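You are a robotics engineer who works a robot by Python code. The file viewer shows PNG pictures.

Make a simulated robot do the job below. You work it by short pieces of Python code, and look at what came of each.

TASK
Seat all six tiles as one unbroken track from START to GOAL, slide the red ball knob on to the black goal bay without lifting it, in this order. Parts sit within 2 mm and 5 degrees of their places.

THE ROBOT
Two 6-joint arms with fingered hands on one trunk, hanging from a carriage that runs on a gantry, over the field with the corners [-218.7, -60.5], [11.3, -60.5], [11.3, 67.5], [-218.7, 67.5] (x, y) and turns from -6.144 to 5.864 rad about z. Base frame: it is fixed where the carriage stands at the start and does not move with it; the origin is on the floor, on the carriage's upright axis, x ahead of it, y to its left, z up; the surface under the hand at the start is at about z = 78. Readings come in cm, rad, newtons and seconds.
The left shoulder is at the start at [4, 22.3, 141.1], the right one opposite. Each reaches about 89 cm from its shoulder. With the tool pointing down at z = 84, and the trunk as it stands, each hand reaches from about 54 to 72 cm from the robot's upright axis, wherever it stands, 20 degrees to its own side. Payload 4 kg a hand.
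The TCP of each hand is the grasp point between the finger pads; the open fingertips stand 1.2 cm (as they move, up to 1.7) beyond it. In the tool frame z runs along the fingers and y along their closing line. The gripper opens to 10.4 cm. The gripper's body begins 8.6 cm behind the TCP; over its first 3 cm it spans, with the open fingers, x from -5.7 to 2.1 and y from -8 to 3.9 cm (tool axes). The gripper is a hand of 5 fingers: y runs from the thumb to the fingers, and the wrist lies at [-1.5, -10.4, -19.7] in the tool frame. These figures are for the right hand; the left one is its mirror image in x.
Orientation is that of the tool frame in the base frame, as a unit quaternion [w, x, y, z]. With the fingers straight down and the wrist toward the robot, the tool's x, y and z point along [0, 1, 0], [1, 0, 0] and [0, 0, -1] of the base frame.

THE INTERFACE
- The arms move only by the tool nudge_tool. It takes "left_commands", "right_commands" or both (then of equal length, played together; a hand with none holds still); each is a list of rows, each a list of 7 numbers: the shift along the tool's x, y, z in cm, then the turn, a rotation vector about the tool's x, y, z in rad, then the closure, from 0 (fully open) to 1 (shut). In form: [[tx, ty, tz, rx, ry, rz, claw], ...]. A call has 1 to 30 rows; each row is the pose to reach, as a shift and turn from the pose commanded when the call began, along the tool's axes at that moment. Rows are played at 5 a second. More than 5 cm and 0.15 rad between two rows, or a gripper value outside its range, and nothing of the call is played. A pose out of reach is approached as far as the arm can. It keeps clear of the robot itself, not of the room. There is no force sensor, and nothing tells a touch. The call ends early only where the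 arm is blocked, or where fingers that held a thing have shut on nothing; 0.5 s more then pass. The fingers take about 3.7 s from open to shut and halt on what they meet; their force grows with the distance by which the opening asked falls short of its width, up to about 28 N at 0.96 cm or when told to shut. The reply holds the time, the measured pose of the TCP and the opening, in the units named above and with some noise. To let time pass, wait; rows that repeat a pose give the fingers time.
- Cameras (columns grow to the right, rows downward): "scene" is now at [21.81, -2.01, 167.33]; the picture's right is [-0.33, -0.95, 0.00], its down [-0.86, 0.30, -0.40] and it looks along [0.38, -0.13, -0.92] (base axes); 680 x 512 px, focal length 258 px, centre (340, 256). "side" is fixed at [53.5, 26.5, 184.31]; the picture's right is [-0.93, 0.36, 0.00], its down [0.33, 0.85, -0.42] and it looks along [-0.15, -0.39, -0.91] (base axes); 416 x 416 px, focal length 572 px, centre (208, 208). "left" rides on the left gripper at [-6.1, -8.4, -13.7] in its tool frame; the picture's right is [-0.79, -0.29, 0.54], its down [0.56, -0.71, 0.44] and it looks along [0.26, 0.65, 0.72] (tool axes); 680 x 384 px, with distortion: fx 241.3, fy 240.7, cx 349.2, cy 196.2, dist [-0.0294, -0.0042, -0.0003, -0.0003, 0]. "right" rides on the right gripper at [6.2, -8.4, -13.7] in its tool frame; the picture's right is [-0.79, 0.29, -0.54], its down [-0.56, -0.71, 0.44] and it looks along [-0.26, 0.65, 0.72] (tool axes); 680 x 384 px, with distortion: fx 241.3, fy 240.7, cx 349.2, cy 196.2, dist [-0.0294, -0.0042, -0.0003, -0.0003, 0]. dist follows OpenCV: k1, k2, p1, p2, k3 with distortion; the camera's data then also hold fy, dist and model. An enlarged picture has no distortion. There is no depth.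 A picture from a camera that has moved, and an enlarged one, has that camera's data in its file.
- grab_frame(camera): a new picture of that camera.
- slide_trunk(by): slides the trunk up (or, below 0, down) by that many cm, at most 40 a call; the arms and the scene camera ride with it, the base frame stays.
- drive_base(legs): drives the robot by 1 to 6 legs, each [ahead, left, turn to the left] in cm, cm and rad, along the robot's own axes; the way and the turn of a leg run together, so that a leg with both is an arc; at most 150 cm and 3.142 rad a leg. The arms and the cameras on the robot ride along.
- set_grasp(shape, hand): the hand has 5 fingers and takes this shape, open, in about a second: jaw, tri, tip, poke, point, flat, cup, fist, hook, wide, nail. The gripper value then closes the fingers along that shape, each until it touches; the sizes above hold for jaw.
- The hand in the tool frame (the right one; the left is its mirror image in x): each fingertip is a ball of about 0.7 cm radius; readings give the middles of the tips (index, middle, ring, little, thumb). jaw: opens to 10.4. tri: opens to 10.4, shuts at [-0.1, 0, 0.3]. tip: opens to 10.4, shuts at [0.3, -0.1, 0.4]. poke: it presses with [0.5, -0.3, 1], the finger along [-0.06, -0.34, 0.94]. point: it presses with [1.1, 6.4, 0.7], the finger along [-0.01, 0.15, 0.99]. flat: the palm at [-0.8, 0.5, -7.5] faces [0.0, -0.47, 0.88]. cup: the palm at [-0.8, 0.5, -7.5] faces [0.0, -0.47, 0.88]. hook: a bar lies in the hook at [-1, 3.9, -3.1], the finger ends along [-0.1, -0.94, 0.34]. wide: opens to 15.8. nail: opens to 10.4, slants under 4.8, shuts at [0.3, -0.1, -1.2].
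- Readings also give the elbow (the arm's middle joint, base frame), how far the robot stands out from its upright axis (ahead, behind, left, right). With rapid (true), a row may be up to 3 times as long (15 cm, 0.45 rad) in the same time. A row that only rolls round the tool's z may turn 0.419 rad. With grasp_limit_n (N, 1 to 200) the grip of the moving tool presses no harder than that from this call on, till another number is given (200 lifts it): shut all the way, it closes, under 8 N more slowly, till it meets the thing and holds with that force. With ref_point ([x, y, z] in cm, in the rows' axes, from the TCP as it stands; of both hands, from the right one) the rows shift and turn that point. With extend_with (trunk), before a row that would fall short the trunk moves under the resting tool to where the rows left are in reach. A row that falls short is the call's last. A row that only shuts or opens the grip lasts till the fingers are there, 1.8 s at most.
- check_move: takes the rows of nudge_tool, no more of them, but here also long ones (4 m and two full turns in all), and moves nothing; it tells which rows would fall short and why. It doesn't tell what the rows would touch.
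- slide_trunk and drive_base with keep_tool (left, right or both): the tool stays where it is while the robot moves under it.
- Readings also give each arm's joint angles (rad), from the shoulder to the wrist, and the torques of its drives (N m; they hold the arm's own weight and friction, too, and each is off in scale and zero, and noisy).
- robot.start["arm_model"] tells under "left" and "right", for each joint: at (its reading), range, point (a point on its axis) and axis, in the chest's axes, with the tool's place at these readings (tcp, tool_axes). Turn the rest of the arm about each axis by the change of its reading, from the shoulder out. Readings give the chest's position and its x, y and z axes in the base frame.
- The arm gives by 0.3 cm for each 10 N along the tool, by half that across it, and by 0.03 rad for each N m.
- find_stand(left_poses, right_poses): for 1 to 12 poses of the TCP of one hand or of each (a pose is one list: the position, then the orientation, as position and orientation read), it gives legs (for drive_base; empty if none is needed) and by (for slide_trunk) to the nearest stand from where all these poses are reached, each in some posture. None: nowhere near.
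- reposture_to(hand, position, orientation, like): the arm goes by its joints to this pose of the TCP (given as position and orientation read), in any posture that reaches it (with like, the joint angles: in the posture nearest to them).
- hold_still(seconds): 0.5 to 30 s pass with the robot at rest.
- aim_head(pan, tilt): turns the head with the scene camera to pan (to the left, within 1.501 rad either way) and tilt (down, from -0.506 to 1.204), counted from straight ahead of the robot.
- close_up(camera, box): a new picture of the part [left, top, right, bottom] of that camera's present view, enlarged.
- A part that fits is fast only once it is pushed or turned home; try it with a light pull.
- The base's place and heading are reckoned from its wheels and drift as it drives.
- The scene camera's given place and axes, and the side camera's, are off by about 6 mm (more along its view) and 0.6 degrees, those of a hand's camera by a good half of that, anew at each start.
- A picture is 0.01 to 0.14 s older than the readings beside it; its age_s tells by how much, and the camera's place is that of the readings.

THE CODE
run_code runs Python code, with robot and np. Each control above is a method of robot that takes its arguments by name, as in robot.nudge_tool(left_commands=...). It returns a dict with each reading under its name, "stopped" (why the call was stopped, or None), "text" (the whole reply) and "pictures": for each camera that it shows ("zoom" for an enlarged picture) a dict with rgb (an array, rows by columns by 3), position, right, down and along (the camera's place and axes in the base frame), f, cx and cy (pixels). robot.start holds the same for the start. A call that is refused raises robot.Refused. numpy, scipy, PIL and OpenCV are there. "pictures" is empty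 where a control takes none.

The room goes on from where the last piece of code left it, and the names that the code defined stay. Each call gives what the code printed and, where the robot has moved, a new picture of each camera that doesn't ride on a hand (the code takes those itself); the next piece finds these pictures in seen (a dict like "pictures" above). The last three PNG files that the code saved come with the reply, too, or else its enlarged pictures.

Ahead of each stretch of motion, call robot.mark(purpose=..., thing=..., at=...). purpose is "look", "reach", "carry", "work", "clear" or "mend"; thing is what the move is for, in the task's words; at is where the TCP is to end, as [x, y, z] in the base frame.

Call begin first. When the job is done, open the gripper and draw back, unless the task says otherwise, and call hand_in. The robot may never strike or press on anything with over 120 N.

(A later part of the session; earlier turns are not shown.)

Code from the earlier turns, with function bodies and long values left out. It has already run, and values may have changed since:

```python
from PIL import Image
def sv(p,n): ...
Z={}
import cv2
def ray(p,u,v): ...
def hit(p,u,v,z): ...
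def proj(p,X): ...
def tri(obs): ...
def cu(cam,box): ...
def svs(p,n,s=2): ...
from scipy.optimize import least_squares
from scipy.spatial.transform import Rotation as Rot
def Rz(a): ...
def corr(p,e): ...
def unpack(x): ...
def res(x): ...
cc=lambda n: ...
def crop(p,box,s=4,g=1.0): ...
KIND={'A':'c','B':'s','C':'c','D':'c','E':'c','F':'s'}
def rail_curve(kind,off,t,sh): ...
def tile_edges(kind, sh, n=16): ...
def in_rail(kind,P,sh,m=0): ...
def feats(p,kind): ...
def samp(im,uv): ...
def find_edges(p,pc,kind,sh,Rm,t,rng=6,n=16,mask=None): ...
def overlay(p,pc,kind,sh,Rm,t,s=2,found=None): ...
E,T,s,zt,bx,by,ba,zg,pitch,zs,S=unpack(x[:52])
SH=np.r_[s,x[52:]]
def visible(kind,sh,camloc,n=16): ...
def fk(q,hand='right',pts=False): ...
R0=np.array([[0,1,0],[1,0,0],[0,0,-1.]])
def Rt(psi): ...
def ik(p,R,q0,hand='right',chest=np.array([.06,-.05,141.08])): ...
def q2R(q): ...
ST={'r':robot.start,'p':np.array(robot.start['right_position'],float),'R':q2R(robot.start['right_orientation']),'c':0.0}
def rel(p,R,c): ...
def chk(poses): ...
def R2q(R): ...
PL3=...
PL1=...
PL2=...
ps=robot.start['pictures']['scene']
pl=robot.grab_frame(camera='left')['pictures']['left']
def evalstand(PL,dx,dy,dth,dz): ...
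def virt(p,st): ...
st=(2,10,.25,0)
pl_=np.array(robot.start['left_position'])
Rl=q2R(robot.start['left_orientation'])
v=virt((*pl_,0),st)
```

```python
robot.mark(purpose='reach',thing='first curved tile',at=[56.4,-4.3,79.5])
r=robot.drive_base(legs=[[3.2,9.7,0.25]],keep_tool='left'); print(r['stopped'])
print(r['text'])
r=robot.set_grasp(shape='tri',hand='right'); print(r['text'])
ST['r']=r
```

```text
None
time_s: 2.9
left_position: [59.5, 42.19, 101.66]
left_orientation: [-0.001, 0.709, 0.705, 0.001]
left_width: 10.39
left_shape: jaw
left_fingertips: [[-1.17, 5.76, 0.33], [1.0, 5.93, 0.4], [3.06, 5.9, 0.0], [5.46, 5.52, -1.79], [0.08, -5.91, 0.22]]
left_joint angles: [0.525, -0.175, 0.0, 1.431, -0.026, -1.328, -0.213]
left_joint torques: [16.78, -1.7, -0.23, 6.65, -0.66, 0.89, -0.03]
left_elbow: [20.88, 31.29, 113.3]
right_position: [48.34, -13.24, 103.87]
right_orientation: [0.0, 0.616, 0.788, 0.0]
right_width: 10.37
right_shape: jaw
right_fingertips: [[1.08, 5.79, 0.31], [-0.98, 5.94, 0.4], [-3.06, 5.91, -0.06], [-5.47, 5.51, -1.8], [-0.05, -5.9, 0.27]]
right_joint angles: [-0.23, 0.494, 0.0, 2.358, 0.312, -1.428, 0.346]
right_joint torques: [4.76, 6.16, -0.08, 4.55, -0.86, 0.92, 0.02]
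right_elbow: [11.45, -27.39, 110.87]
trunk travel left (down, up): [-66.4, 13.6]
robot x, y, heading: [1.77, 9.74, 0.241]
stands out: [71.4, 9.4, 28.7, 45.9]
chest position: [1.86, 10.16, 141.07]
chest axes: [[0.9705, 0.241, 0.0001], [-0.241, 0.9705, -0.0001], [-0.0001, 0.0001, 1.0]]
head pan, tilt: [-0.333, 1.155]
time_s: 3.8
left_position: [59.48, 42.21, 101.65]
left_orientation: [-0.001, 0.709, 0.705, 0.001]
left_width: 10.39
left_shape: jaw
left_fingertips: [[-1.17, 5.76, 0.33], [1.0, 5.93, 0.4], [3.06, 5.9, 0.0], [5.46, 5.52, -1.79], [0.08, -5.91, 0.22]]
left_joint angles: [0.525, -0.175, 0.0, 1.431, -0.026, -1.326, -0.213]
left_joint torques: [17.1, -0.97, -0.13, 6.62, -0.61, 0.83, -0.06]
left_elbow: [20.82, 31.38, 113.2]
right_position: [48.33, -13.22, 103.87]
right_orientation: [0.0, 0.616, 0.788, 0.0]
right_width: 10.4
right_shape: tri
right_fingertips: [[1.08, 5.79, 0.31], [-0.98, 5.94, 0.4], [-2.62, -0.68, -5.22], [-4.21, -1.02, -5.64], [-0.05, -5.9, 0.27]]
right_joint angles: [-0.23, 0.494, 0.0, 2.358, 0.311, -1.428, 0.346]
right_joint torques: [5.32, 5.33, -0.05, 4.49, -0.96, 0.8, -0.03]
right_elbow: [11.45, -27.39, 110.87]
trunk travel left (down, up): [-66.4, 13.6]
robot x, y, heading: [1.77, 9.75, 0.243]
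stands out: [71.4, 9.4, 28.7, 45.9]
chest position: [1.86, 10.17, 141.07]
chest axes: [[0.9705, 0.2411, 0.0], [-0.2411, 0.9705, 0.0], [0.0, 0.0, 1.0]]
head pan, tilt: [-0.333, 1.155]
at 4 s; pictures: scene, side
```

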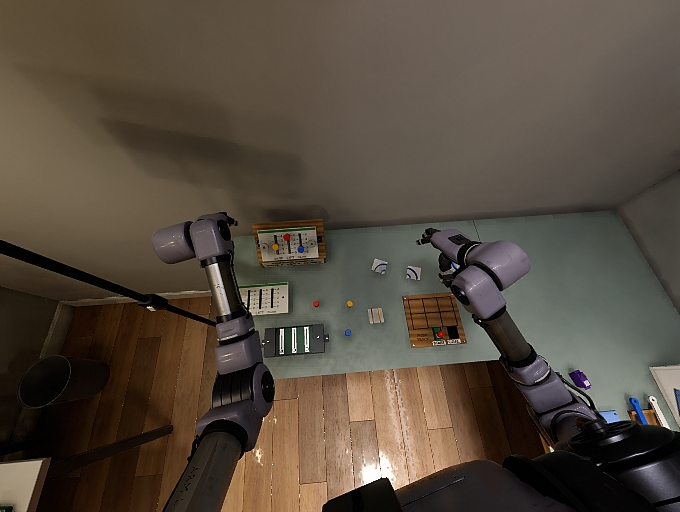

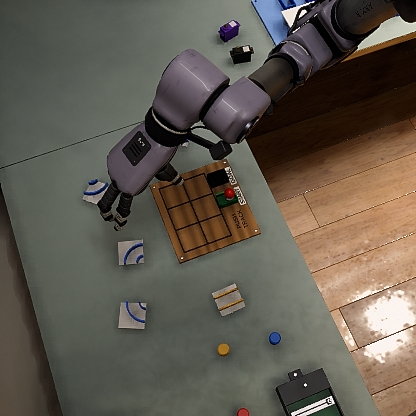

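```python
ST['p']=np.array(r['right_position'],float);ST['R']=q2R(r['right_orientation'])
def frame(cam): 
    r=robot.grab_frame(camera=cam); return r['pictures'][cam]
def zoom_at(cam,X,rad=4.0,fr=None):
    fr=fr or frame(cam); X=np.array(X,float)
    a=np.linspace(0,2*np.pi,12); uv=proj(fr,X+rad*np.stack([np.cos(a),np.sin(a),0*a],-1))
    H,W=fr['rgb'].shape[:2]
    l,t=np.maximum(uv.min(0),0); r_,b=np.minimum(uv.max(0),[W,H])
    if r_-l<8 or b-t<8: return None
    return cu(cam,[l,t,r_,b])
def smooth(t): return t*t*(3-2*t)
def play(poses,**kw):
    # poses: list of (p,R,c) in the base frame
    rows=[rel(p,R,c) for p,R,c in poses]
    r=robot.nudge_tool(right_commands=rows,**kw)
    ST['p'],ST['R'],ST['c']=np.array(poses[-1][0],float),poses[-1][1],poses[-1][2]; ST['r']=r
    if r['stopped']: print('STOPPED',r['stopped'],r['text'][:400])
    return r
def meas(): 
    r=ST['r']; return np.array(r['right_position'],float),q2R(r['right_orientation'])
def show():
    r=ST['r'];p,R=meas()
    print('t',r['time_s'],'cmd',ST['p'],'meas',p,'diff',p-ST['p'],'rot err',Rot.from_matrix(R@ST['R'].T).as_rotvec(),'w',r['right_width'],'chest',r['chest position'])
    ft=np.array(r['right_fingertips']);print(' tips',ft[[0,1,4]].tolist(),'tq',r['right_joint torques'])
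def line(p,R,c,n,c_end=1.0):
    rv=Rot.from_matrix(R@ST['R'].T).as_rotvec(); out=[]
    for i in range(1,n+1):
        s=smooth(i/n); sc_=min(1,i/n/c_end)
        out.append((ST['p']+(np.array(p)-ST['p'])*s,Rot.from_rotvec(rv*s).as_matrix()@ST['R'],ST['c']+(c-ST['c'])*sc_))
    return out
HV=[]  # hand-camera views of resting tiles: (stop, tile, picture)
def grab_tiles(stop,ks):
    fr=frame('right')
    for k in ks:
        p=zoom_at('right',np.r_[T[k][:2],78.6],4.2,fr)
        if p is not None: HV.append((stop,k,p))
    return fr
fr=grab_tiles(1,'DEF')
SV=[(k,zoom_at('scene',np.r_[T[k][:2],78.6],5)) for k in 'DEF']
robot.mark(purpose='reach',thing='first curved tile',at=[56.4,-4.3,79.5])
gE=np.r_[T['E'][:2],0]+Rz(T['E'][2])@np.array([-.732,-.732,0])
r=play(line([gE[0],gE[1],84.0],Rt(21.2),0.6,13,.95)); show(); print(r['text'][:200]); print(list(r['pictures']))
fr=grab_tiles(2,'EF'); svs(fr,'a.png')
svs(HV[3][2],'b.png')
```

```text
t 6.9 cmd [56.384 -4.298 84.   ] meas [56.44 -4.25 83.91] diff [ 0.056  0.048 -0.09 ] rot err [-0.002  0.004 -0.   ] w 4.06 chest [1.85, 10.17, 141.07]
 tips [[0.83, 2.83, 0.37], [-1.01, 2.77, 0.39], [-0.02, -2.76, 0.31]] tq [9.08, 1.59, -0.17, 5.5, -0.69, 0.92, 0.01]
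time_s: 6.9
left_position: [59.47, 42.2, 101.64]
left_orientation: [-0.001, 0.709, 0.705, 0.001]
left_width: 10.39
left_shape: jaw
left_fingertips: [[-1.17, 5.76, 0.33], [1.0, 5.93, 0.4], [3.06, 5.9, 
[]
at 7 s; pictures: scene, side, a.png, b.png
```

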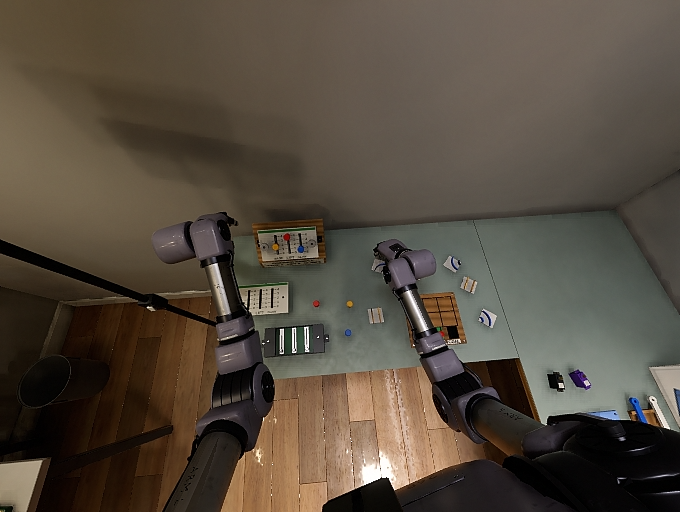

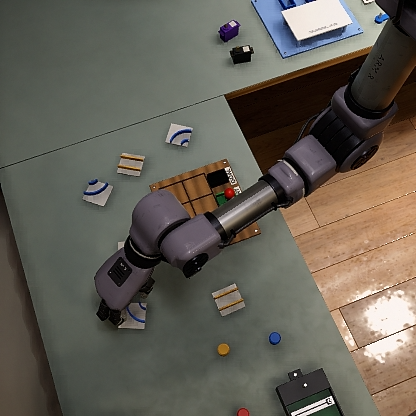

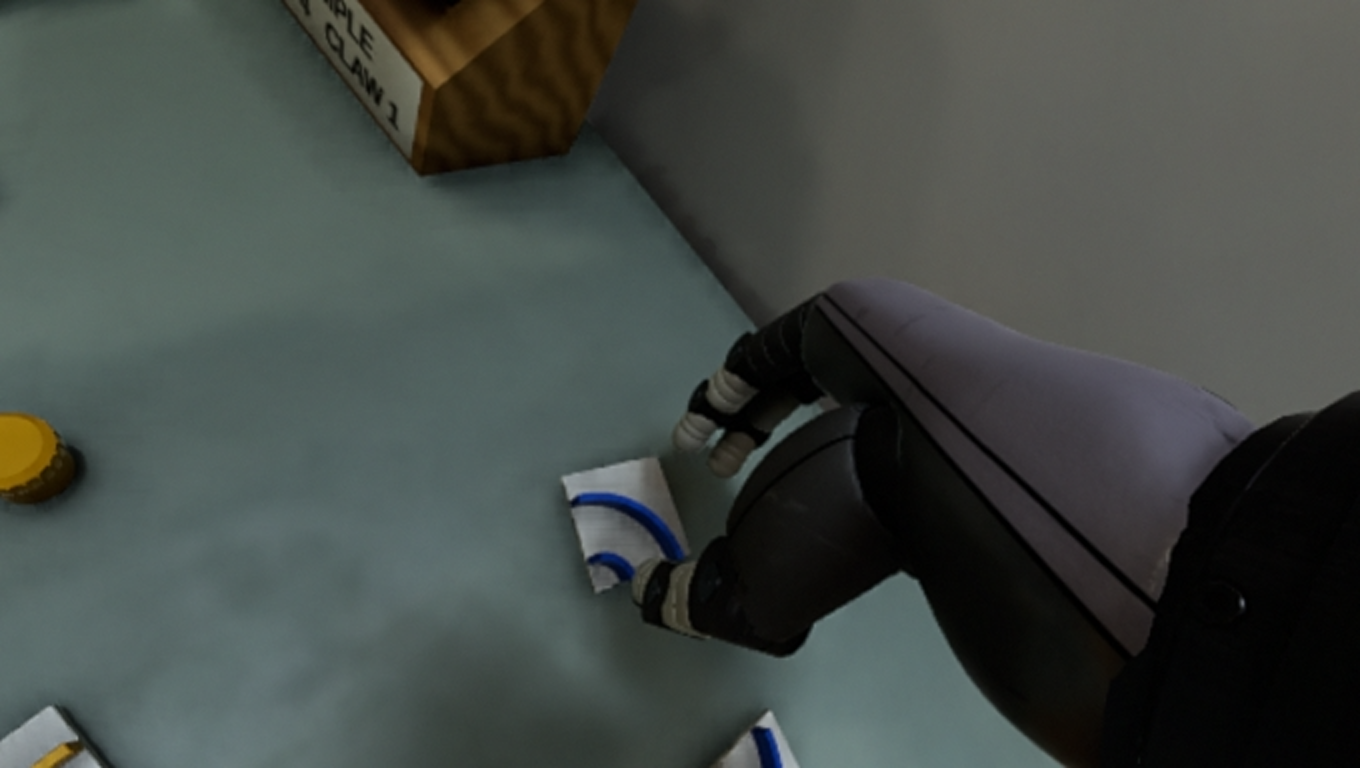

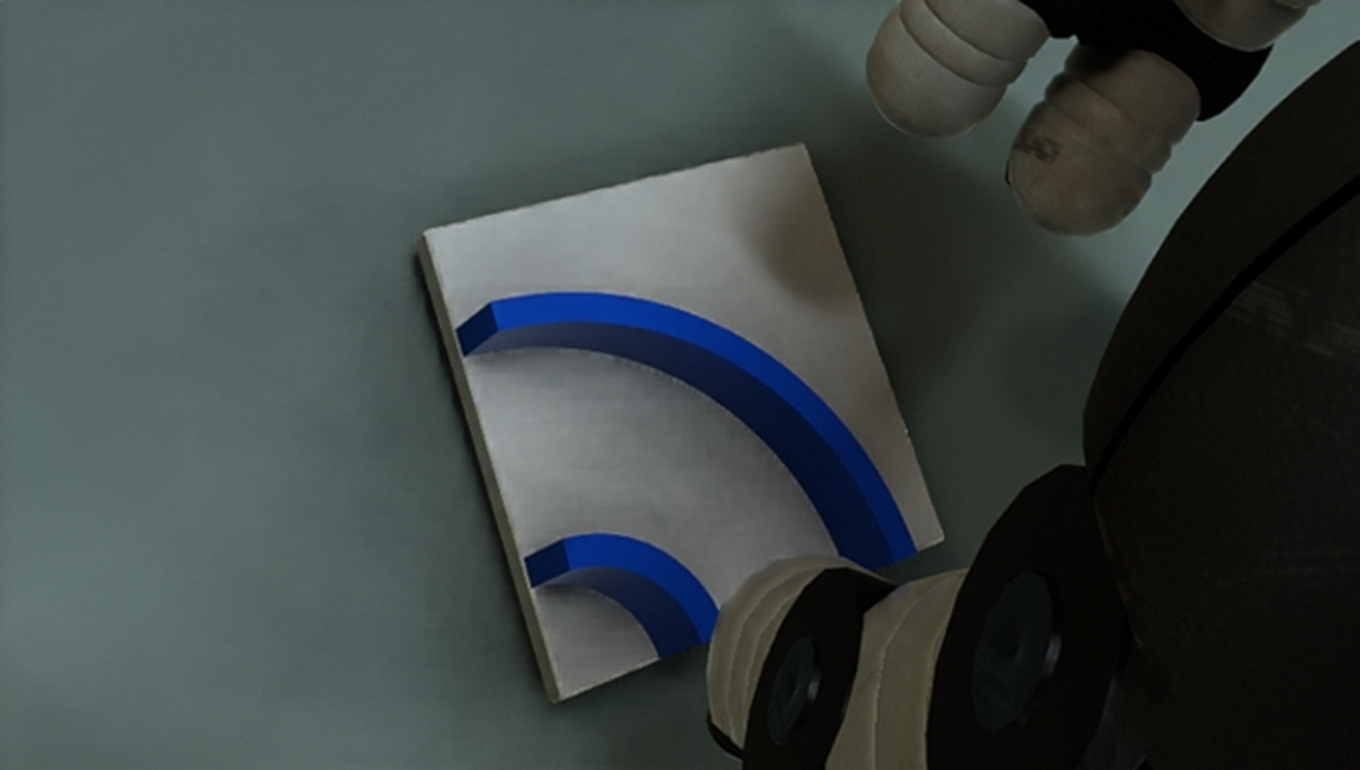

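```python
def fit_tile(views,kind,Rm,t,dof=6,rngs=(14,8,4,3),prior=None,n=24,sh=None):
    # views: list of (picture, corrected camera[, mask])
    sh=SH if sh is None else sh
    P=tile_edges(kind,sh,n)[0]; t=np.array(t,float)
    sel={6:[0,1,2,3,4,5],4:[0,1,2,5],3:[0,1,5],2:[0,1]}[dof]
    for rng in rngs:
        M=[(v[1],*find_edges(v[0],v[1],kind,sh,Rm,t,rng,n,v[2] if len(v)>2 else None)) for v in views]
        def f(z):
            d=np.zeros(6);d[sel]=z;R2=Rot.from_rotvec(d[3:]).as_matrix()@Rm
            return np.concatenate([((proj(pc,P[i]@R2.T+t+d[:3])-pts)*nn).sum(1) for pc,i,pts,nn in M if len(i)])
        s=least_squares(f,np.zeros(len(sel)),loss='soft_l1',f_scale=max(.4,rng/8))
        s=least_squares(f,s.x,loss='cauchy',f_scale=max(.4,rng/8))
        d=np.zeros(6);d[sel]=s.x;Rm=Rot.from_rotvec(d[3:]).as_matrix()@Rm;t=t+d[:3]
    return Rm,t,M,(len(s.fun),round(float(np.median(np.abs(s.fun))),2),round(float(np.mean(np.abs(s.fun)<1)),2))
def coarse(p,pc,kind,Rm,t,span=1.2):
    L,C=feats(p,kind); m=cv2.GaussianBlur(((C>.45)&(p['rgb'].max(2)>35)).astype(np.float32),(0,0),2)
    pts=[];neg=[]
    for off in (-1.2,1.2):
        P,_,_=rail_curve(kind,off,np.linspace(0.02,.98,20),SH)
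        pts+= [P+[0,0,z] for z in (0,.5,1.)]
    pts=np.vstack(pts)@Rm.T
    best=max(((samp(m,proj(pc,pts+t+[a,b,0])).mean()-.01*np.hypot(a,b),a,b) for a in np.arange(-span,span+.01,.08) for b in np.arange(-span,span+.01,.08)))
    return t+[best[1],best[2],0]
def yaw(R): return np.degrees(np.arctan2(R[1,0],R[0,0]))
EH=E['right'].copy()
FITS=[]
for stop,k,p in HV[:4]:
    pc=corr(p,EH);Rm=Rz(T[k][2]);t=coarse(p,pc,KIND[k],Rm,np.r_[T[k][:2],zt])
    Rm,t,M,q=fit_tile([(p,pc)],KIND[k],Rm,t,4); FITS.append((stop,k,p,M[0][1:]))
    print(stop,k,t,t[:2]-T[k][:2],yaw(Rm)-np.degrees(T[k][2]),q)
    R6,t6,M,q=fit_tile([(p,pc)],KIND[k],Rm,t,6,(3,3)); print('   6dof',t6,R6[:,2],q)
for k,p in SV:
    pc=corr(p,E['scene']);Rm=Rz(T[k][2]);t=coarse(p,pc,KIND[k],Rm,np.r_[T[k][:2],zt])
    Rm,t,M,q=fit_tile([(p,pc)],KIND[k],Rm,t,3,(5,3,3)); print('scene',k,t,t[:2]-T[k][:2],yaw(Rm)-np.degrees(T[k][2]),q)
def tips_w():
    p,R=meas(); return np.array(ST['r']['right_fingertips'])@R.T+p
def draw_tips(im,pc,s=2,off=np.zeros(3)):
    for c in tips_w()[[0,1,4]]+off:
        d=c-pc['position'];d/=np.linalg.norm(d);a=np.cross(d,[0,0,1.]);a/=np.linalg.norm(a);b=np.cross(d,a)
        an=np.linspace(0,2*np.pi,40)
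        for u,v in proj(pc,c+.7*(np.cos(an)[:,None]*a+np.sin(an)[:,None]*b)):
            cv2.circle(im,(int(round((u+.5)*s-.5)),int(round((v+.5)*s-.5))),1,(0,255,0),-1)
    return im
def gam(im,g=.65): return (255*(im/255.)**g).astype(np.uint8)
p=HV[3][2];pc=corr(p,EH)
Image.fromarray(gam(draw_tips(overlay(p,pc,'c',SH,R6,t6),pc))).save('a.png')
p=zoom_at('side',[57,-4,82],5);Z['side_h2']=p;pc=corr(p,E['side'])
Image.fromarray(gam(draw_tips(overlay(p,pc,'c',SH,Rz(T['E'][2]),np.r_[T['E'][:2],zt],2.5),pc,2.5))).save('b.png')
```

```text
1 D [ 53.527 -16.221  78.223] [-0.08  -0.169] 0.09046173052934137 (146, 0.18, 0.99)
   6dof [ 53.513 -16.21   78.262] [ 0.002 -0.008  1.   ] (146, 0.13, 0.99)
1 E [57.293 -4.087 78.146] [-0.056 -0.163] 0.1439627737287843 (157, 0.16, 1.0)
   6dof [57.271 -4.093 78.188] [0.003 0.007 1.   ] (157, 0.14, 1.0)
1 F [39.3   -0.119 78.12 ] [-0.09  -0.189] 0.11670690753192048 (178, 0.27, 0.99)
   6dof [39.302 -0.13  78.16 ] [0.004 0.008 1.   ] (178, 0.16, 0.99)
2 E [57.19  -4.134 78.165] [-0.159 -0.211] 0.06243876734092879 (140, 0.16, 0.98)
   6dof [57.176 -4.135 78.188] [0.004 0.003 1.   ] (140, 0.15, 0.99)
scene D [ 53.466 -16.13   78.097] [-0.142 -0.079] -0.033794244192250744 (155, 0.25, 0.95)
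scene E [57.214 -4.003 78.097] [-0.135 -0.079] 0.01451361230160586 (132, 0.24, 0.97)
scene F [39.244 -0.013 78.097] [-0.146 -0.083] 0.055860746932751226 (180, 0.3, 0.96)
at 7 s; pictures: a.png, b.png
```

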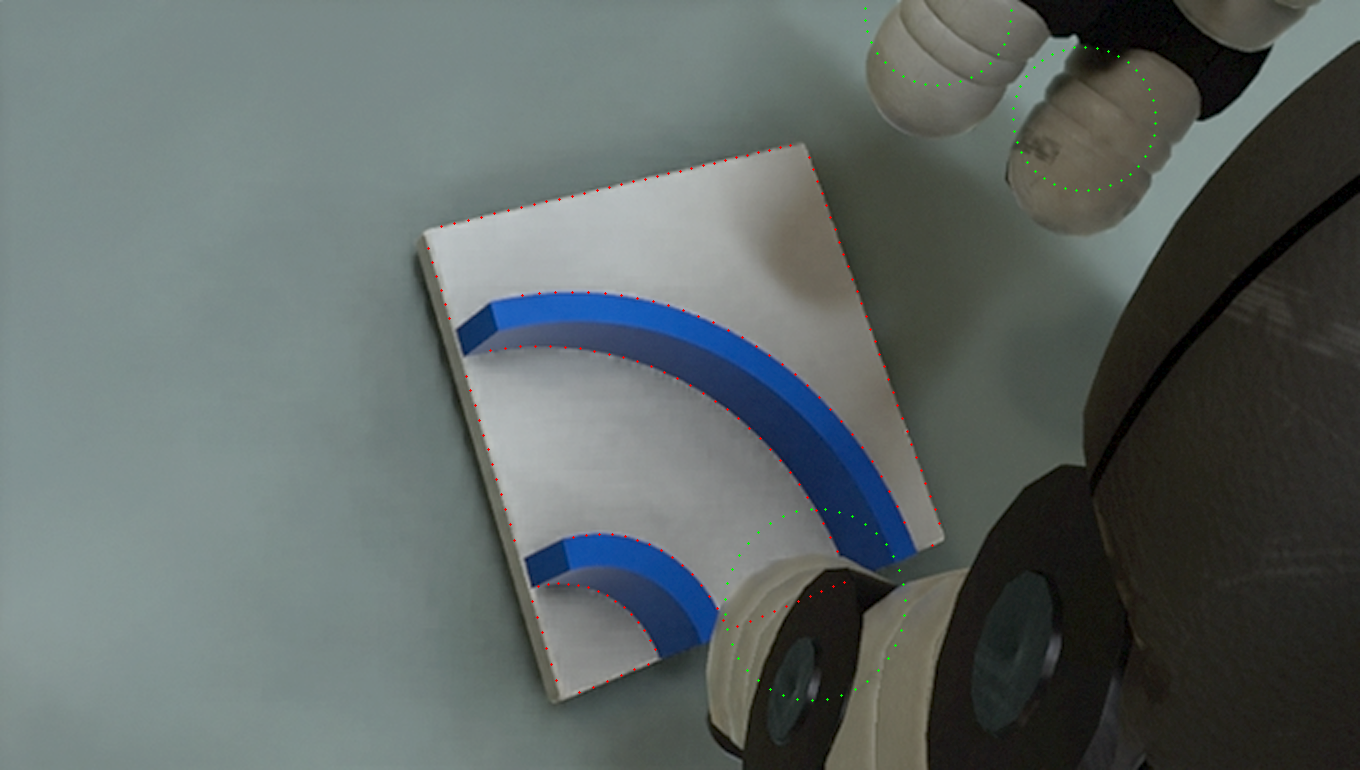

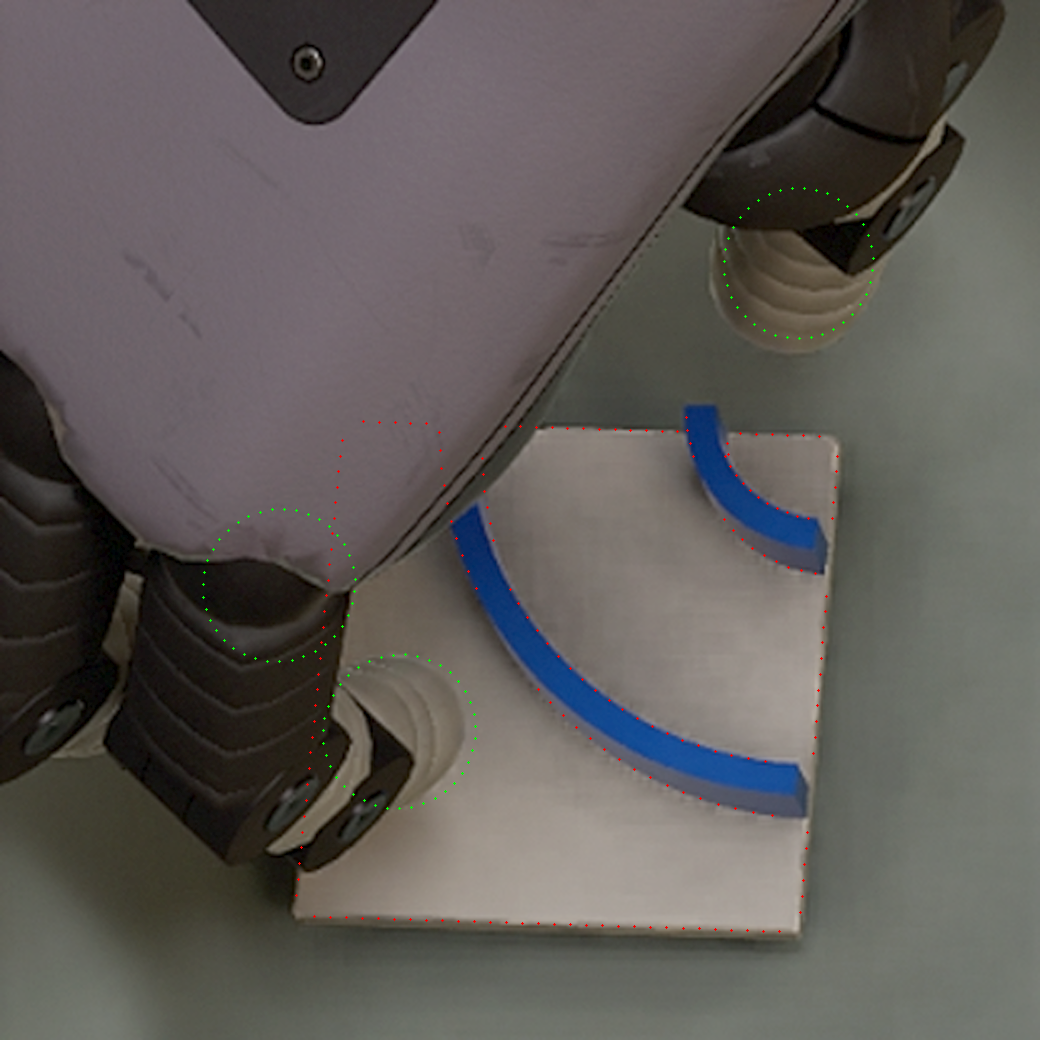

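```python
def fit_sphere(p,pc,c0,r0,arc,rng=7,polar=None,free_r=True):
    # outline fit at a fixed depth; arc in degrees of the picture (0 right, 90 down)
    im=cv2.GaussianBlur(p['rgb'].astype(np.float32),(0,0),.8); c=np.array(c0,float); r=r0
    for rg in (rng,3):
        def outl(c,r):
            d=c-pc['position'];D=np.linalg.norm(d);d/=D;a=pc['right']-d*(d@pc['right']);a/=np.linalg.norm(a);b=np.cross(d,a)
            an=np.radians(np.linspace(*arc,40)); return proj(pc,c+r/np.sqrt(1-(r/D)**2)*(np.cos(an)[:,None]*a+np.sin(an)[:,None]*b)),a,b
        uv,a,b=outl(c,r); nn=uv-proj(pc,c); nn/=np.linalg.norm(nn,axis=1)[:,None]
        ss=np.arange(-rg,rg+.01,.25); L=uv[:,None]+ss[None,:,None]*nn[:,None]
        g=sum((samp(im[...,ch],L+.75*nn[:,None])-samp(im[...,ch],L-.75*nn[:,None]))**2 for ch in range(3))
        pts=L[np.arange(40),g.argmax(1)]
        s=least_squares(lambda z:np.r_[((outl(c+z[0]*a+z[1]*b,r+z[2])[0]-pts)*nn).sum(1),z[2]*(1 if free_r else 1e4)],np.zeros(3),loss='soft_l1',f_scale=.5)
        c=c+s.x[0]*a+s.x[1]*b;r+=s.x[2]
    return c,r,np.median(np.abs(s.fun))
tw=tips_w(); p=HV[3][2];pc=corr(p,EH); obs=[]
for i,(U,V),arc in ((0,(935,70),(30,200)),(1,(1076,168),(30,200))):
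    c0=pc['position']+ray(pc,U/2,V/2)*np.linalg.norm(tw[i]-pc['position'])
    c,rr_,e=fit_sphere(p,pc,c0,.67,arc,4); print(i,c-tw[i],rr_,e); obs.append((pc,c,tw[i]))
p=Z['side_h2'];pc=corr(p,E['side']); WO=t6-np.r_[T['E'][:2],zt]; pc['position']=pc['position']+WO
for i,(U,V),arc,r0 in ((0,(393,735),(-80,60),.67),(4,(797,268),(30,190),.8)):
    c0=pc['position']+ray(pc,U/2.5,V/2.5)*np.linalg.norm(tw[i]-pc['position'])
    c,rr_,e=fit_sphere(p,pc,c0,r0,arc,4,free_r=(i==4)); print(i,c-tw[i],rr_,e); obs.append((pc,c,tw[i]))
def f(d):
    return np.concatenate([np.cross(t_+d-pc['position'],(c-pc['position'])/np.linalg.norm(c-pc['position'])) for pc,c,t_ in obs])
s=least_squares(f,np.zeros(3));print(s.x,s.fun)
dlt=s.x; print('tile E',t6-dlt)
p=HV[3][2]; print(EH[:3]-np.stack([p['right'],p['down'],p['along']])@dlt)
```

```text
0 [-0.29  -0.395 -0.217] 0.6607783098194773 0.6603469157166446
1 [-0.28  -0.302 -0.191] 0.6871703623409905 0.31852248865838395
0 [-0.097 -0.266  0.07 ] 0.6699975769095108 0.43059020250499924
4 [-0.068 -0.123  0.038] 0.7092883970915137 0.4439608638871006
[-0.06  -0.372 -0.48 ] [-0.036  0.008 -0.03   0.008 -0.024  0.012 -0.049  0.006 -0.004  0.083  0.005 -0.001]
tile E [57.236 -3.763 78.668]
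[ 0.118 -0.544 -0.073]
at 7 s; pictures: none, as the robot has not moved
```

```python
EH[:3]=[0.118,-0.544,-0.073]
WO=(t6-dlt)-np.r_[T['E'][:2],zt]; print(WO)
TP={k:(Rz(T[k][2]+0.001),np.r_[T[k][:2],zt]+WO) for k in T}
def fixcam(p,cam):
    pc=corr(p,E[cam]); pc['position']=pc['position']+WO+(np.array([.14,.08,0]) if cam=='scene' else 0); return pc
def grasp_pt(kind,Rm,t,r=2.42):
    return t+Rm@(np.array([r/2**.5-2.5,r/2**.5-2.5,0]) if kind=='c' else np.zeros(3))+[0,0,1.15]
g=grasp_pt('c',*TP['E']); print(g)
r=play(line(g+[-.03,-.03,.05],Rt(21.3),0.6,5)); show()
def look_hand(k,Rm,t,dof=6,do_coarse=False,rngs=(12,7,4,3),save='a.png',rad=4.2):
    p=zoom_at('right',t+[0,0,.3],rad); pc=corr(p,EH)
    if do_coarse: t=coarse(p,pc,KIND[k],Rm,t)
    Rm,t,M,q=fit_tile([(p,pc)],KIND[k],Rm,t,min(dof,4),rngs[:2])
    Rm,t,M,q=fit_tile([(p,pc)],KIND[k],Rm,t,dof,rngs[1:])
    print(' hand fit',k,t,'yaw',round(yaw(Rm),2),'n',Rm[:,2],q)
    if save: Image.fromarray(gam(draw_tips(overlay(p,pc,KIND[k],SH,Rm,t),pc))).save(save)
    return Rm,t,p,M
Rm,t,p,M=look_hand('E',*TP['E']); FITS.append((3,'E',p,M[0][1:]))
p=zoom_at('side',t,5);pc=fixcam(p,'side')
Image.fromarray(gam(draw_tips(overlay(p,pc,'c',SH,*TP['E'],2),pc,2))).save('b.png')
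```

```text
[-0.114  0.161  0.571]
[56.196 -4.167 79.818]
t 8.4 cmd [56.166 -4.197 79.868] meas [56.32 -3.9  79.95] diff [0.154 0.297 0.082] rot err [ 0.001  0.002 -0.002] w 4.17 chest [1.86, 10.17, 141.07]
 tips [[0.83, 2.83, 0.37], [-1.0, 2.74, 0.47], [0.0, -2.89, 0.34]] tq [8.41, 1.61, -0.16, 5.09, -0.75, 0.71, -0.04]
 hand fit E [57.237 -3.708 78.639] yaw -23.78 n [-0.002  0.004  1.   ] (94, 0.13, 0.97)
at 8 s; pictures: scene, side, a.png, b.png
```

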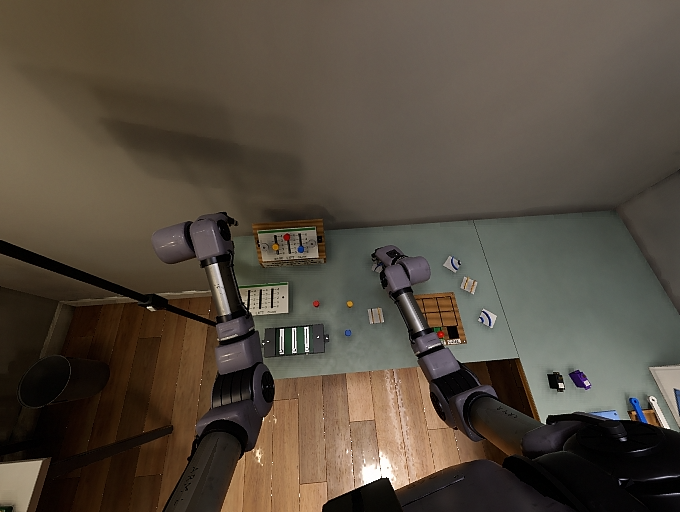

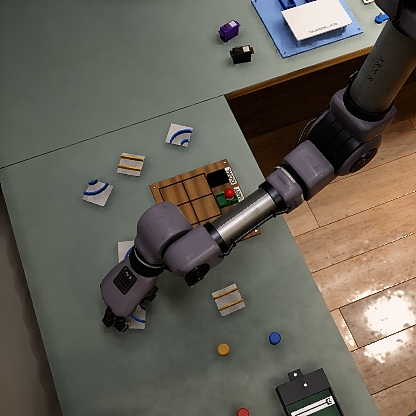

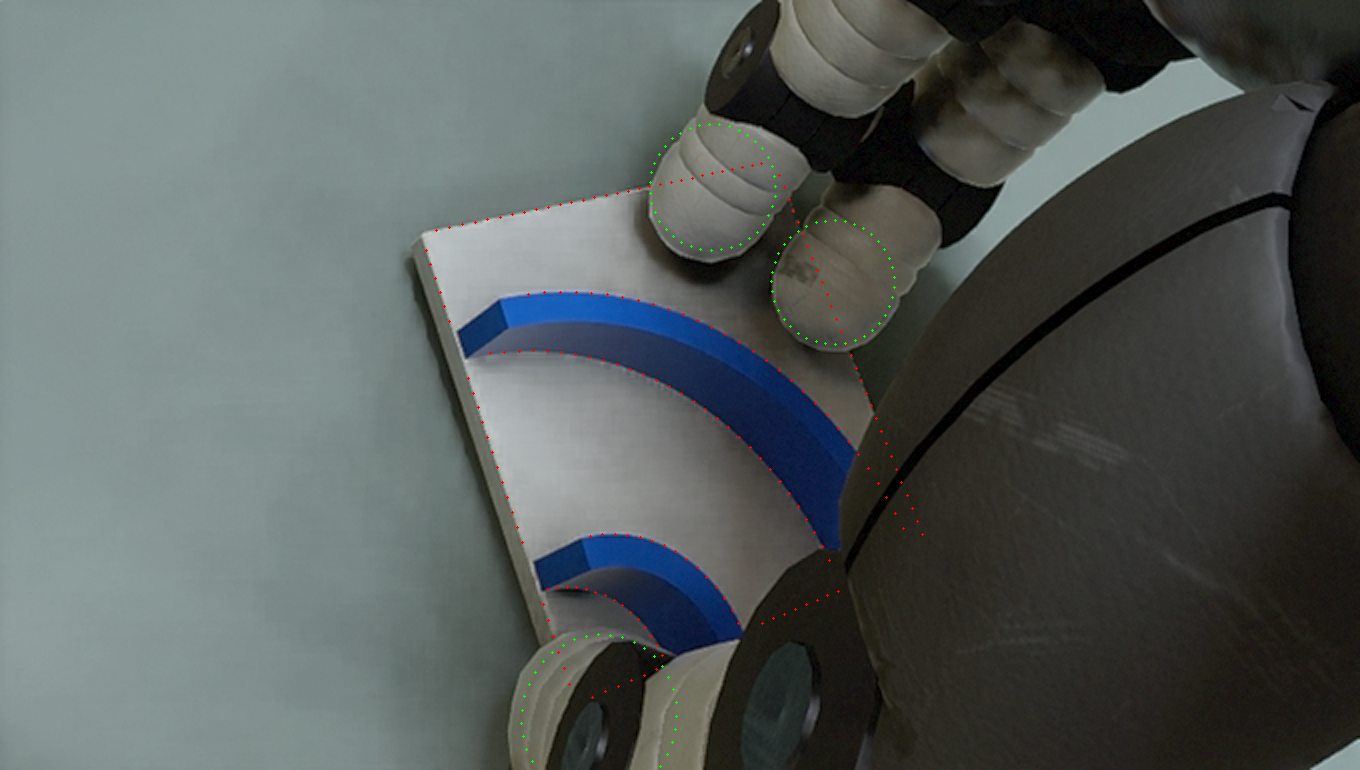

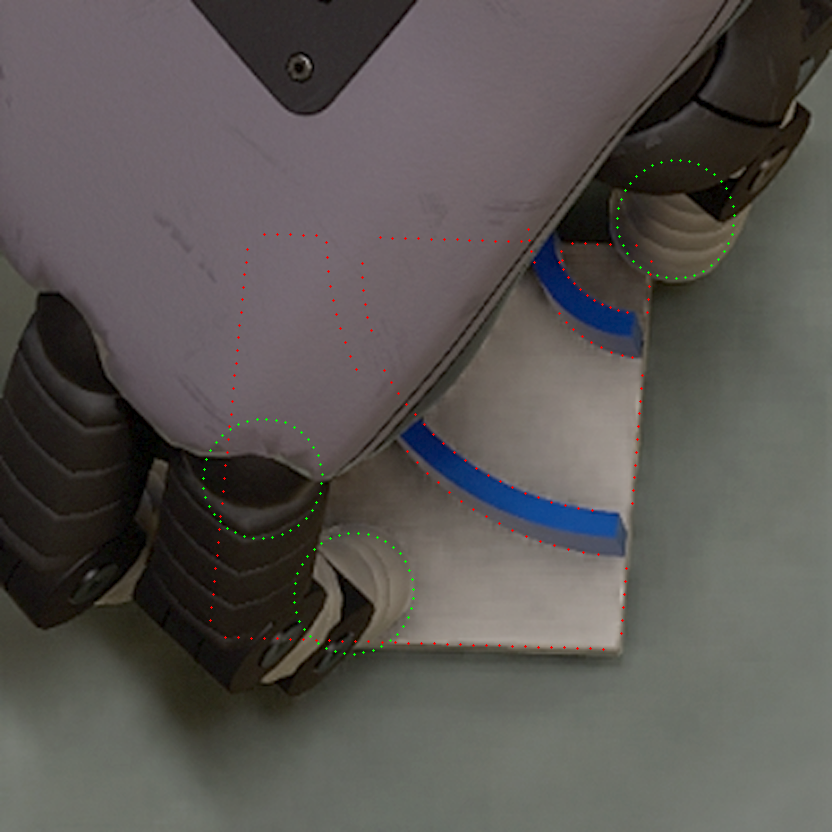

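```python
r=robot.grab_frame(camera='right'); print(r.keys(), r['text'])
p0=robot.start['pictures']['right']; Rs=q2R(robot.start['right_orientation'])
CO=Rs.T@(p0['position']-robot.start['right_position']); CM=Rs.T@np.stack([p0['right'],p0['down'],p0['along']],1); print(CO,CM)
def tool_of(p):
    R=np.stack([p['right'],p['down'],p['along']],1)@CM.T
    U_,_,Vt=np.linalg.svd(R);R=U_@Vt
    return p['position']-R@CO,R
for i in range(5):
    P,R=tool_of(frame('right')); print(P,Rot.from_matrix(R@ST['R'].T).as_rotvec())
r=robot.check_move(right_commands=[[0,0,0,0,0,0,.6]]);print(r.keys(),r['text'])
```

```text
dict_keys(['stopped', 'text', 'taken', 'pictures']) taken
[  6.312  -8.491 -13.67 ] [[-0.789 -0.557 -0.259]
 [ 0.287 -0.707  0.647]
 [-0.544  0.436  0.717]]
[56.412 -4.072 79.901] [ 0.003  0.001 -0.002]
[56.412 -4.072 79.901] [ 0.003  0.001 -0.002]
[56.412 -4.072 79.901] [ 0.003  0.001 -0.002]
[56.412 -4.072 79.901] [ 0.003  0.001 -0.002]
[56.412 -4.072 79.901] [ 0.003  0.001 -0.002]
dict_keys(['stopped', 'text', 'every row is in reach', 'right fingertips at the last pose, as now bent (base frame)', 'pictures']) every row is in reach
right fingertips at the last pose, as now bent (base frame): [[58.5, -2.4, 79.5], [59.1, -4.1, 79.5], [56.5, -6.8, 85.4], [56.8, -8.4, 86.1], [53.5, -5.2, 79.6]]
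at 8 s; pictures: scene, side
```

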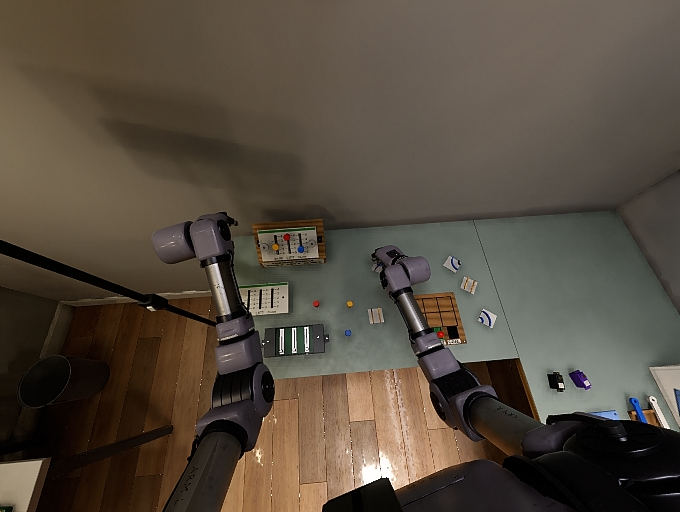

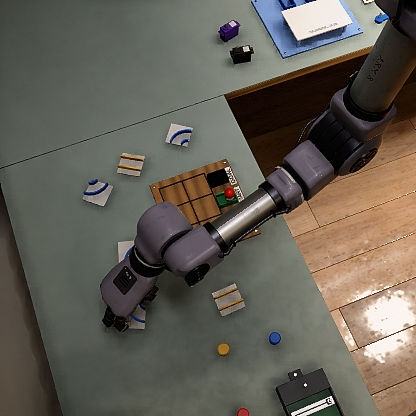

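```python
U_,_,Vt=np.linalg.svd(CM);CM=U_@Vt
for p,rd in ((HV[0][2],[48.335,-13.23,103.87]),(HV[3][2],[56.44,-4.25,83.91]),(FITS[4][2],[56.32,-3.9,79.95])):
    P,R=tool_of(p); print(R.T@(p['position']-rd))
CO=np.array([6.2,-8.42,-13.68])
def tool_now(): return tool_of(frame('right'))
def tips_w():
    p,R=tool_now(); return np.array(ST['r']['right_fingertips'])@R.T+p
Z['side_h3']=zoom_at('side',t,5)
obs=[]
for ph,ps_,ft in ((HV[3][2],Z['side_h2'],[[0.83,2.83,0.37],[-1.01,2.77,0.39],[-0.02,-2.76,0.31]]),(FITS[4][2],Z['side_h3'],[[0.83,2.83,0.37],[-1.0,2.74,0.47],[0.0,-2.89,0.34]])):
    P,R=tool_of(ph); tw=np.array(ft)@R.T+P; pc=corr(ph,EH)
    R6,t6,M,q=fit_tile([(ph,pc)],'c',*TP['E'],6,(8,4,3)); print('tile',t6,R6[:,2],'tool',P)
    for i in (0,1):
        c,rr_,e=fit_sphere(ph,pc,tw[i],.69,(50,190),6,free_r=False); print(i,c-tw[i],e); obs.append((pc,c,tw[i]))
    pc=corr(ps_,E['side']); pc['position']=pc['position']+t6-np.r_[T['E'][:2],zt]
    for i,arc,r0 in ((0,(-80,60),.69),(2,(30,170),.75)):
        c,rr_,e=fit_sphere(ps_,pc,tw[i],r0,arc,5,free_r=False); print('s',i,c-tw[i],e); obs.append((pc,c,tw[i]))
s=least_squares(f,np.zeros(3));print(s.x,np.abs(s.fun).max())
```

```text
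[  6.323  -8.283 -13.856]
[  6.121  -8.382 -13.704]
[  6.118  -8.467 -13.622]
tile [57.236 -3.763 78.668] [0.004 0.003 1.   ] tool [56.504 -4.31  83.933]
0 [-0.042  0.023 -0.037] 0.6104313027078939
1 [-0.037  0.07  -0.047] 0.38103488363007454
s 0 [-0.051  0.009 -0.005] 0.6215463062674258
s 2 [-0.102  0.106 -0.034] 0.6732255195506704
tile [57.237 -3.708 78.64 ] [-0.002  0.004  1.   ] tool [56.306 -3.993 79.891]
0 [-0.051  0.005 -0.043] 0.26618218609792205
1 [-0.008  0.014 -0.01 ] 0.17578727648354503
s 0 [-0.004 -0.006  0.001] 0.30159306778161654
s 2 [ 0.039  0.117 -0.035] 0.22666264009166343
[-0.025  0.036 -0.053] 0.07359434902312945
at 8 s; pictures: 123_zoom.png
```

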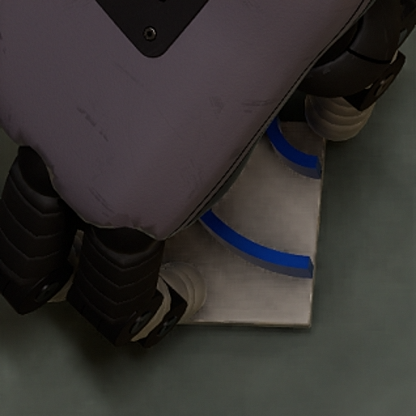

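```python
pp=ST['p']+[-.07,-.07,-.06]
r=play([(pp,ST['R'],.66),(pp,ST['R'],1.0)],grasp_limit_n=8); show()
Rm,t,p,M=look_hand('E',*TP['E'])
def inhand(p,Rm,t):
    P,R=tool_of(p); Rr=R.T@Rm; tr=R.T@(t-P)
    print(' tool',P,'in hand',tr,'rot',np.degrees(Rot.from_matrix(R0@Rr).as_euler('zyx')))
    return Rr,tr
IH=inhand(p,Rm,t)
```

```text
t 9.5 cmd [56.096 -4.267 79.808] meas [56.13 -4.21 79.78] diff [ 0.034  0.057 -0.028] rot err [-0.002  0.001 -0.002] w 2.92 chest [1.86, 10.17, 141.07]
 tips [[0.71, 2.1, 0.23], [-0.95, 2.14, 0.32], [0.01, -1.77, 0.15]] tq [8.77, 0.9, -0.09, 4.72, -0.67, 0.5, -0.03]
 hand fit E [57.346 -3.654 78.77 ] yaw -23.83 n [-0.001  0.004  1.   ] (82, 0.14, 0.96)
 tool [56.161 -4.149 79.981] in hand [0.034 1.284 1.21 ] rot [-44.935   0.045  -0.307]
at 9 s; pictures: scene, side, a.png
```

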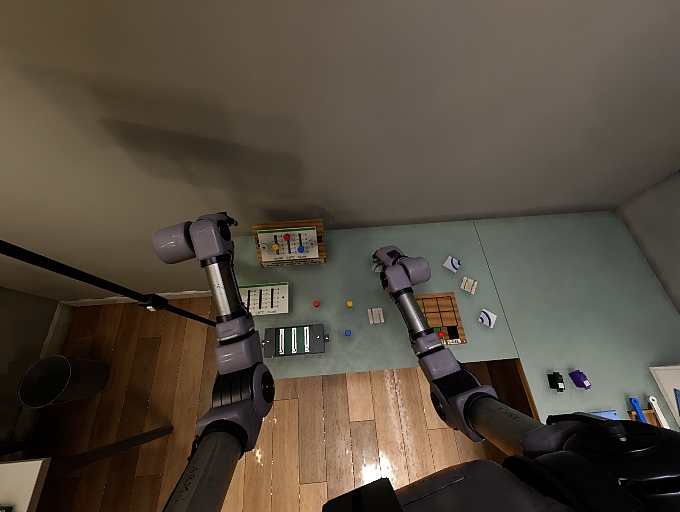

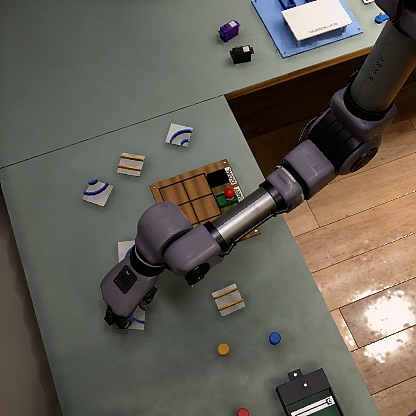

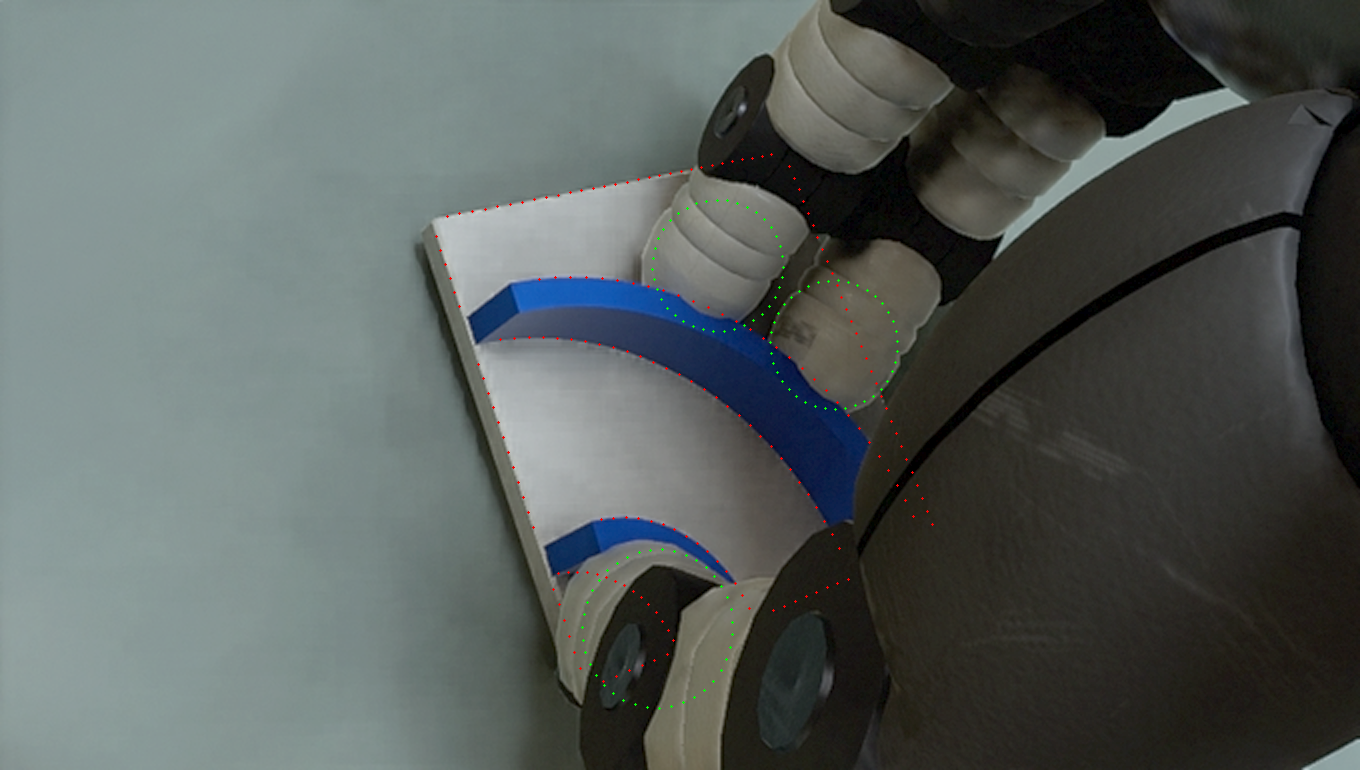

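```python
BC=np.array([bx,by,zg])+WO; BA=ba+0.001; PITCH=5.01
CELL={'NL':(-.5,1,90),'NM':(-.5,0,-90),'NR':(-.5,-1,180),'FL':(.5,1,0),'FM':(.5,0,90),'FR':(.5,-1,-90)}
def cell(n): 
    i,j,a=CELL[n]; return Rz(BA+np.radians(a)),BC+Rz(BA)@np.array([i*PITCH,j*PITCH,0.3])
def tool_for(Rm,t,IH):
    R=Rm@IH[0].T; return t-R@IH[1],R
Pt,Rtg=tool_for(*cell('FL'),IH); print(Pt,BC)
robot.mark(purpose='carry',thing='first curved tile',at=[float(v) for v in Pt])
r=play(line(ST['p']+[0,0,2.6],ST['R'],1.0,5)); show()
def pred(IH):
    P,R=tool_now(); return R@IH[0],P+R@IH[1]
Rm,t,p,M=look_hand('E',*pred(IH)); IH=inhand(p,Rm,t)
```

```text
[ 40.254 -15.336  80.186] [ 38.597 -19.397  78.677]
t 10.9 cmd [56.096 -4.267 82.408] meas [56.2  -3.99 82.46] diff [0.104 0.277 0.052] rot err [-0.001  0.003 -0.006] w 2.78 chest [1.85, 10.17, 141.07]
 tips [[0.66, 2.02, 0.31], [-1.01, 1.98, 0.34], [0.11, -1.69, 0.25]] tq [9.43, 1.4, -0.11, 5.45, -0.68, 0.74, 0.0]
 hand fit E [57.322 -3.577 81.166] yaw -25.13 n [ 0.015 -0.012  1.   ] (79, 0.13, 0.9)
 tool [56.154 -4.067 82.426] in hand [0.03  1.269 1.257] rot [-46.358   0.454   0.811]
at 11 s; pictures: scene, side, a.png
```

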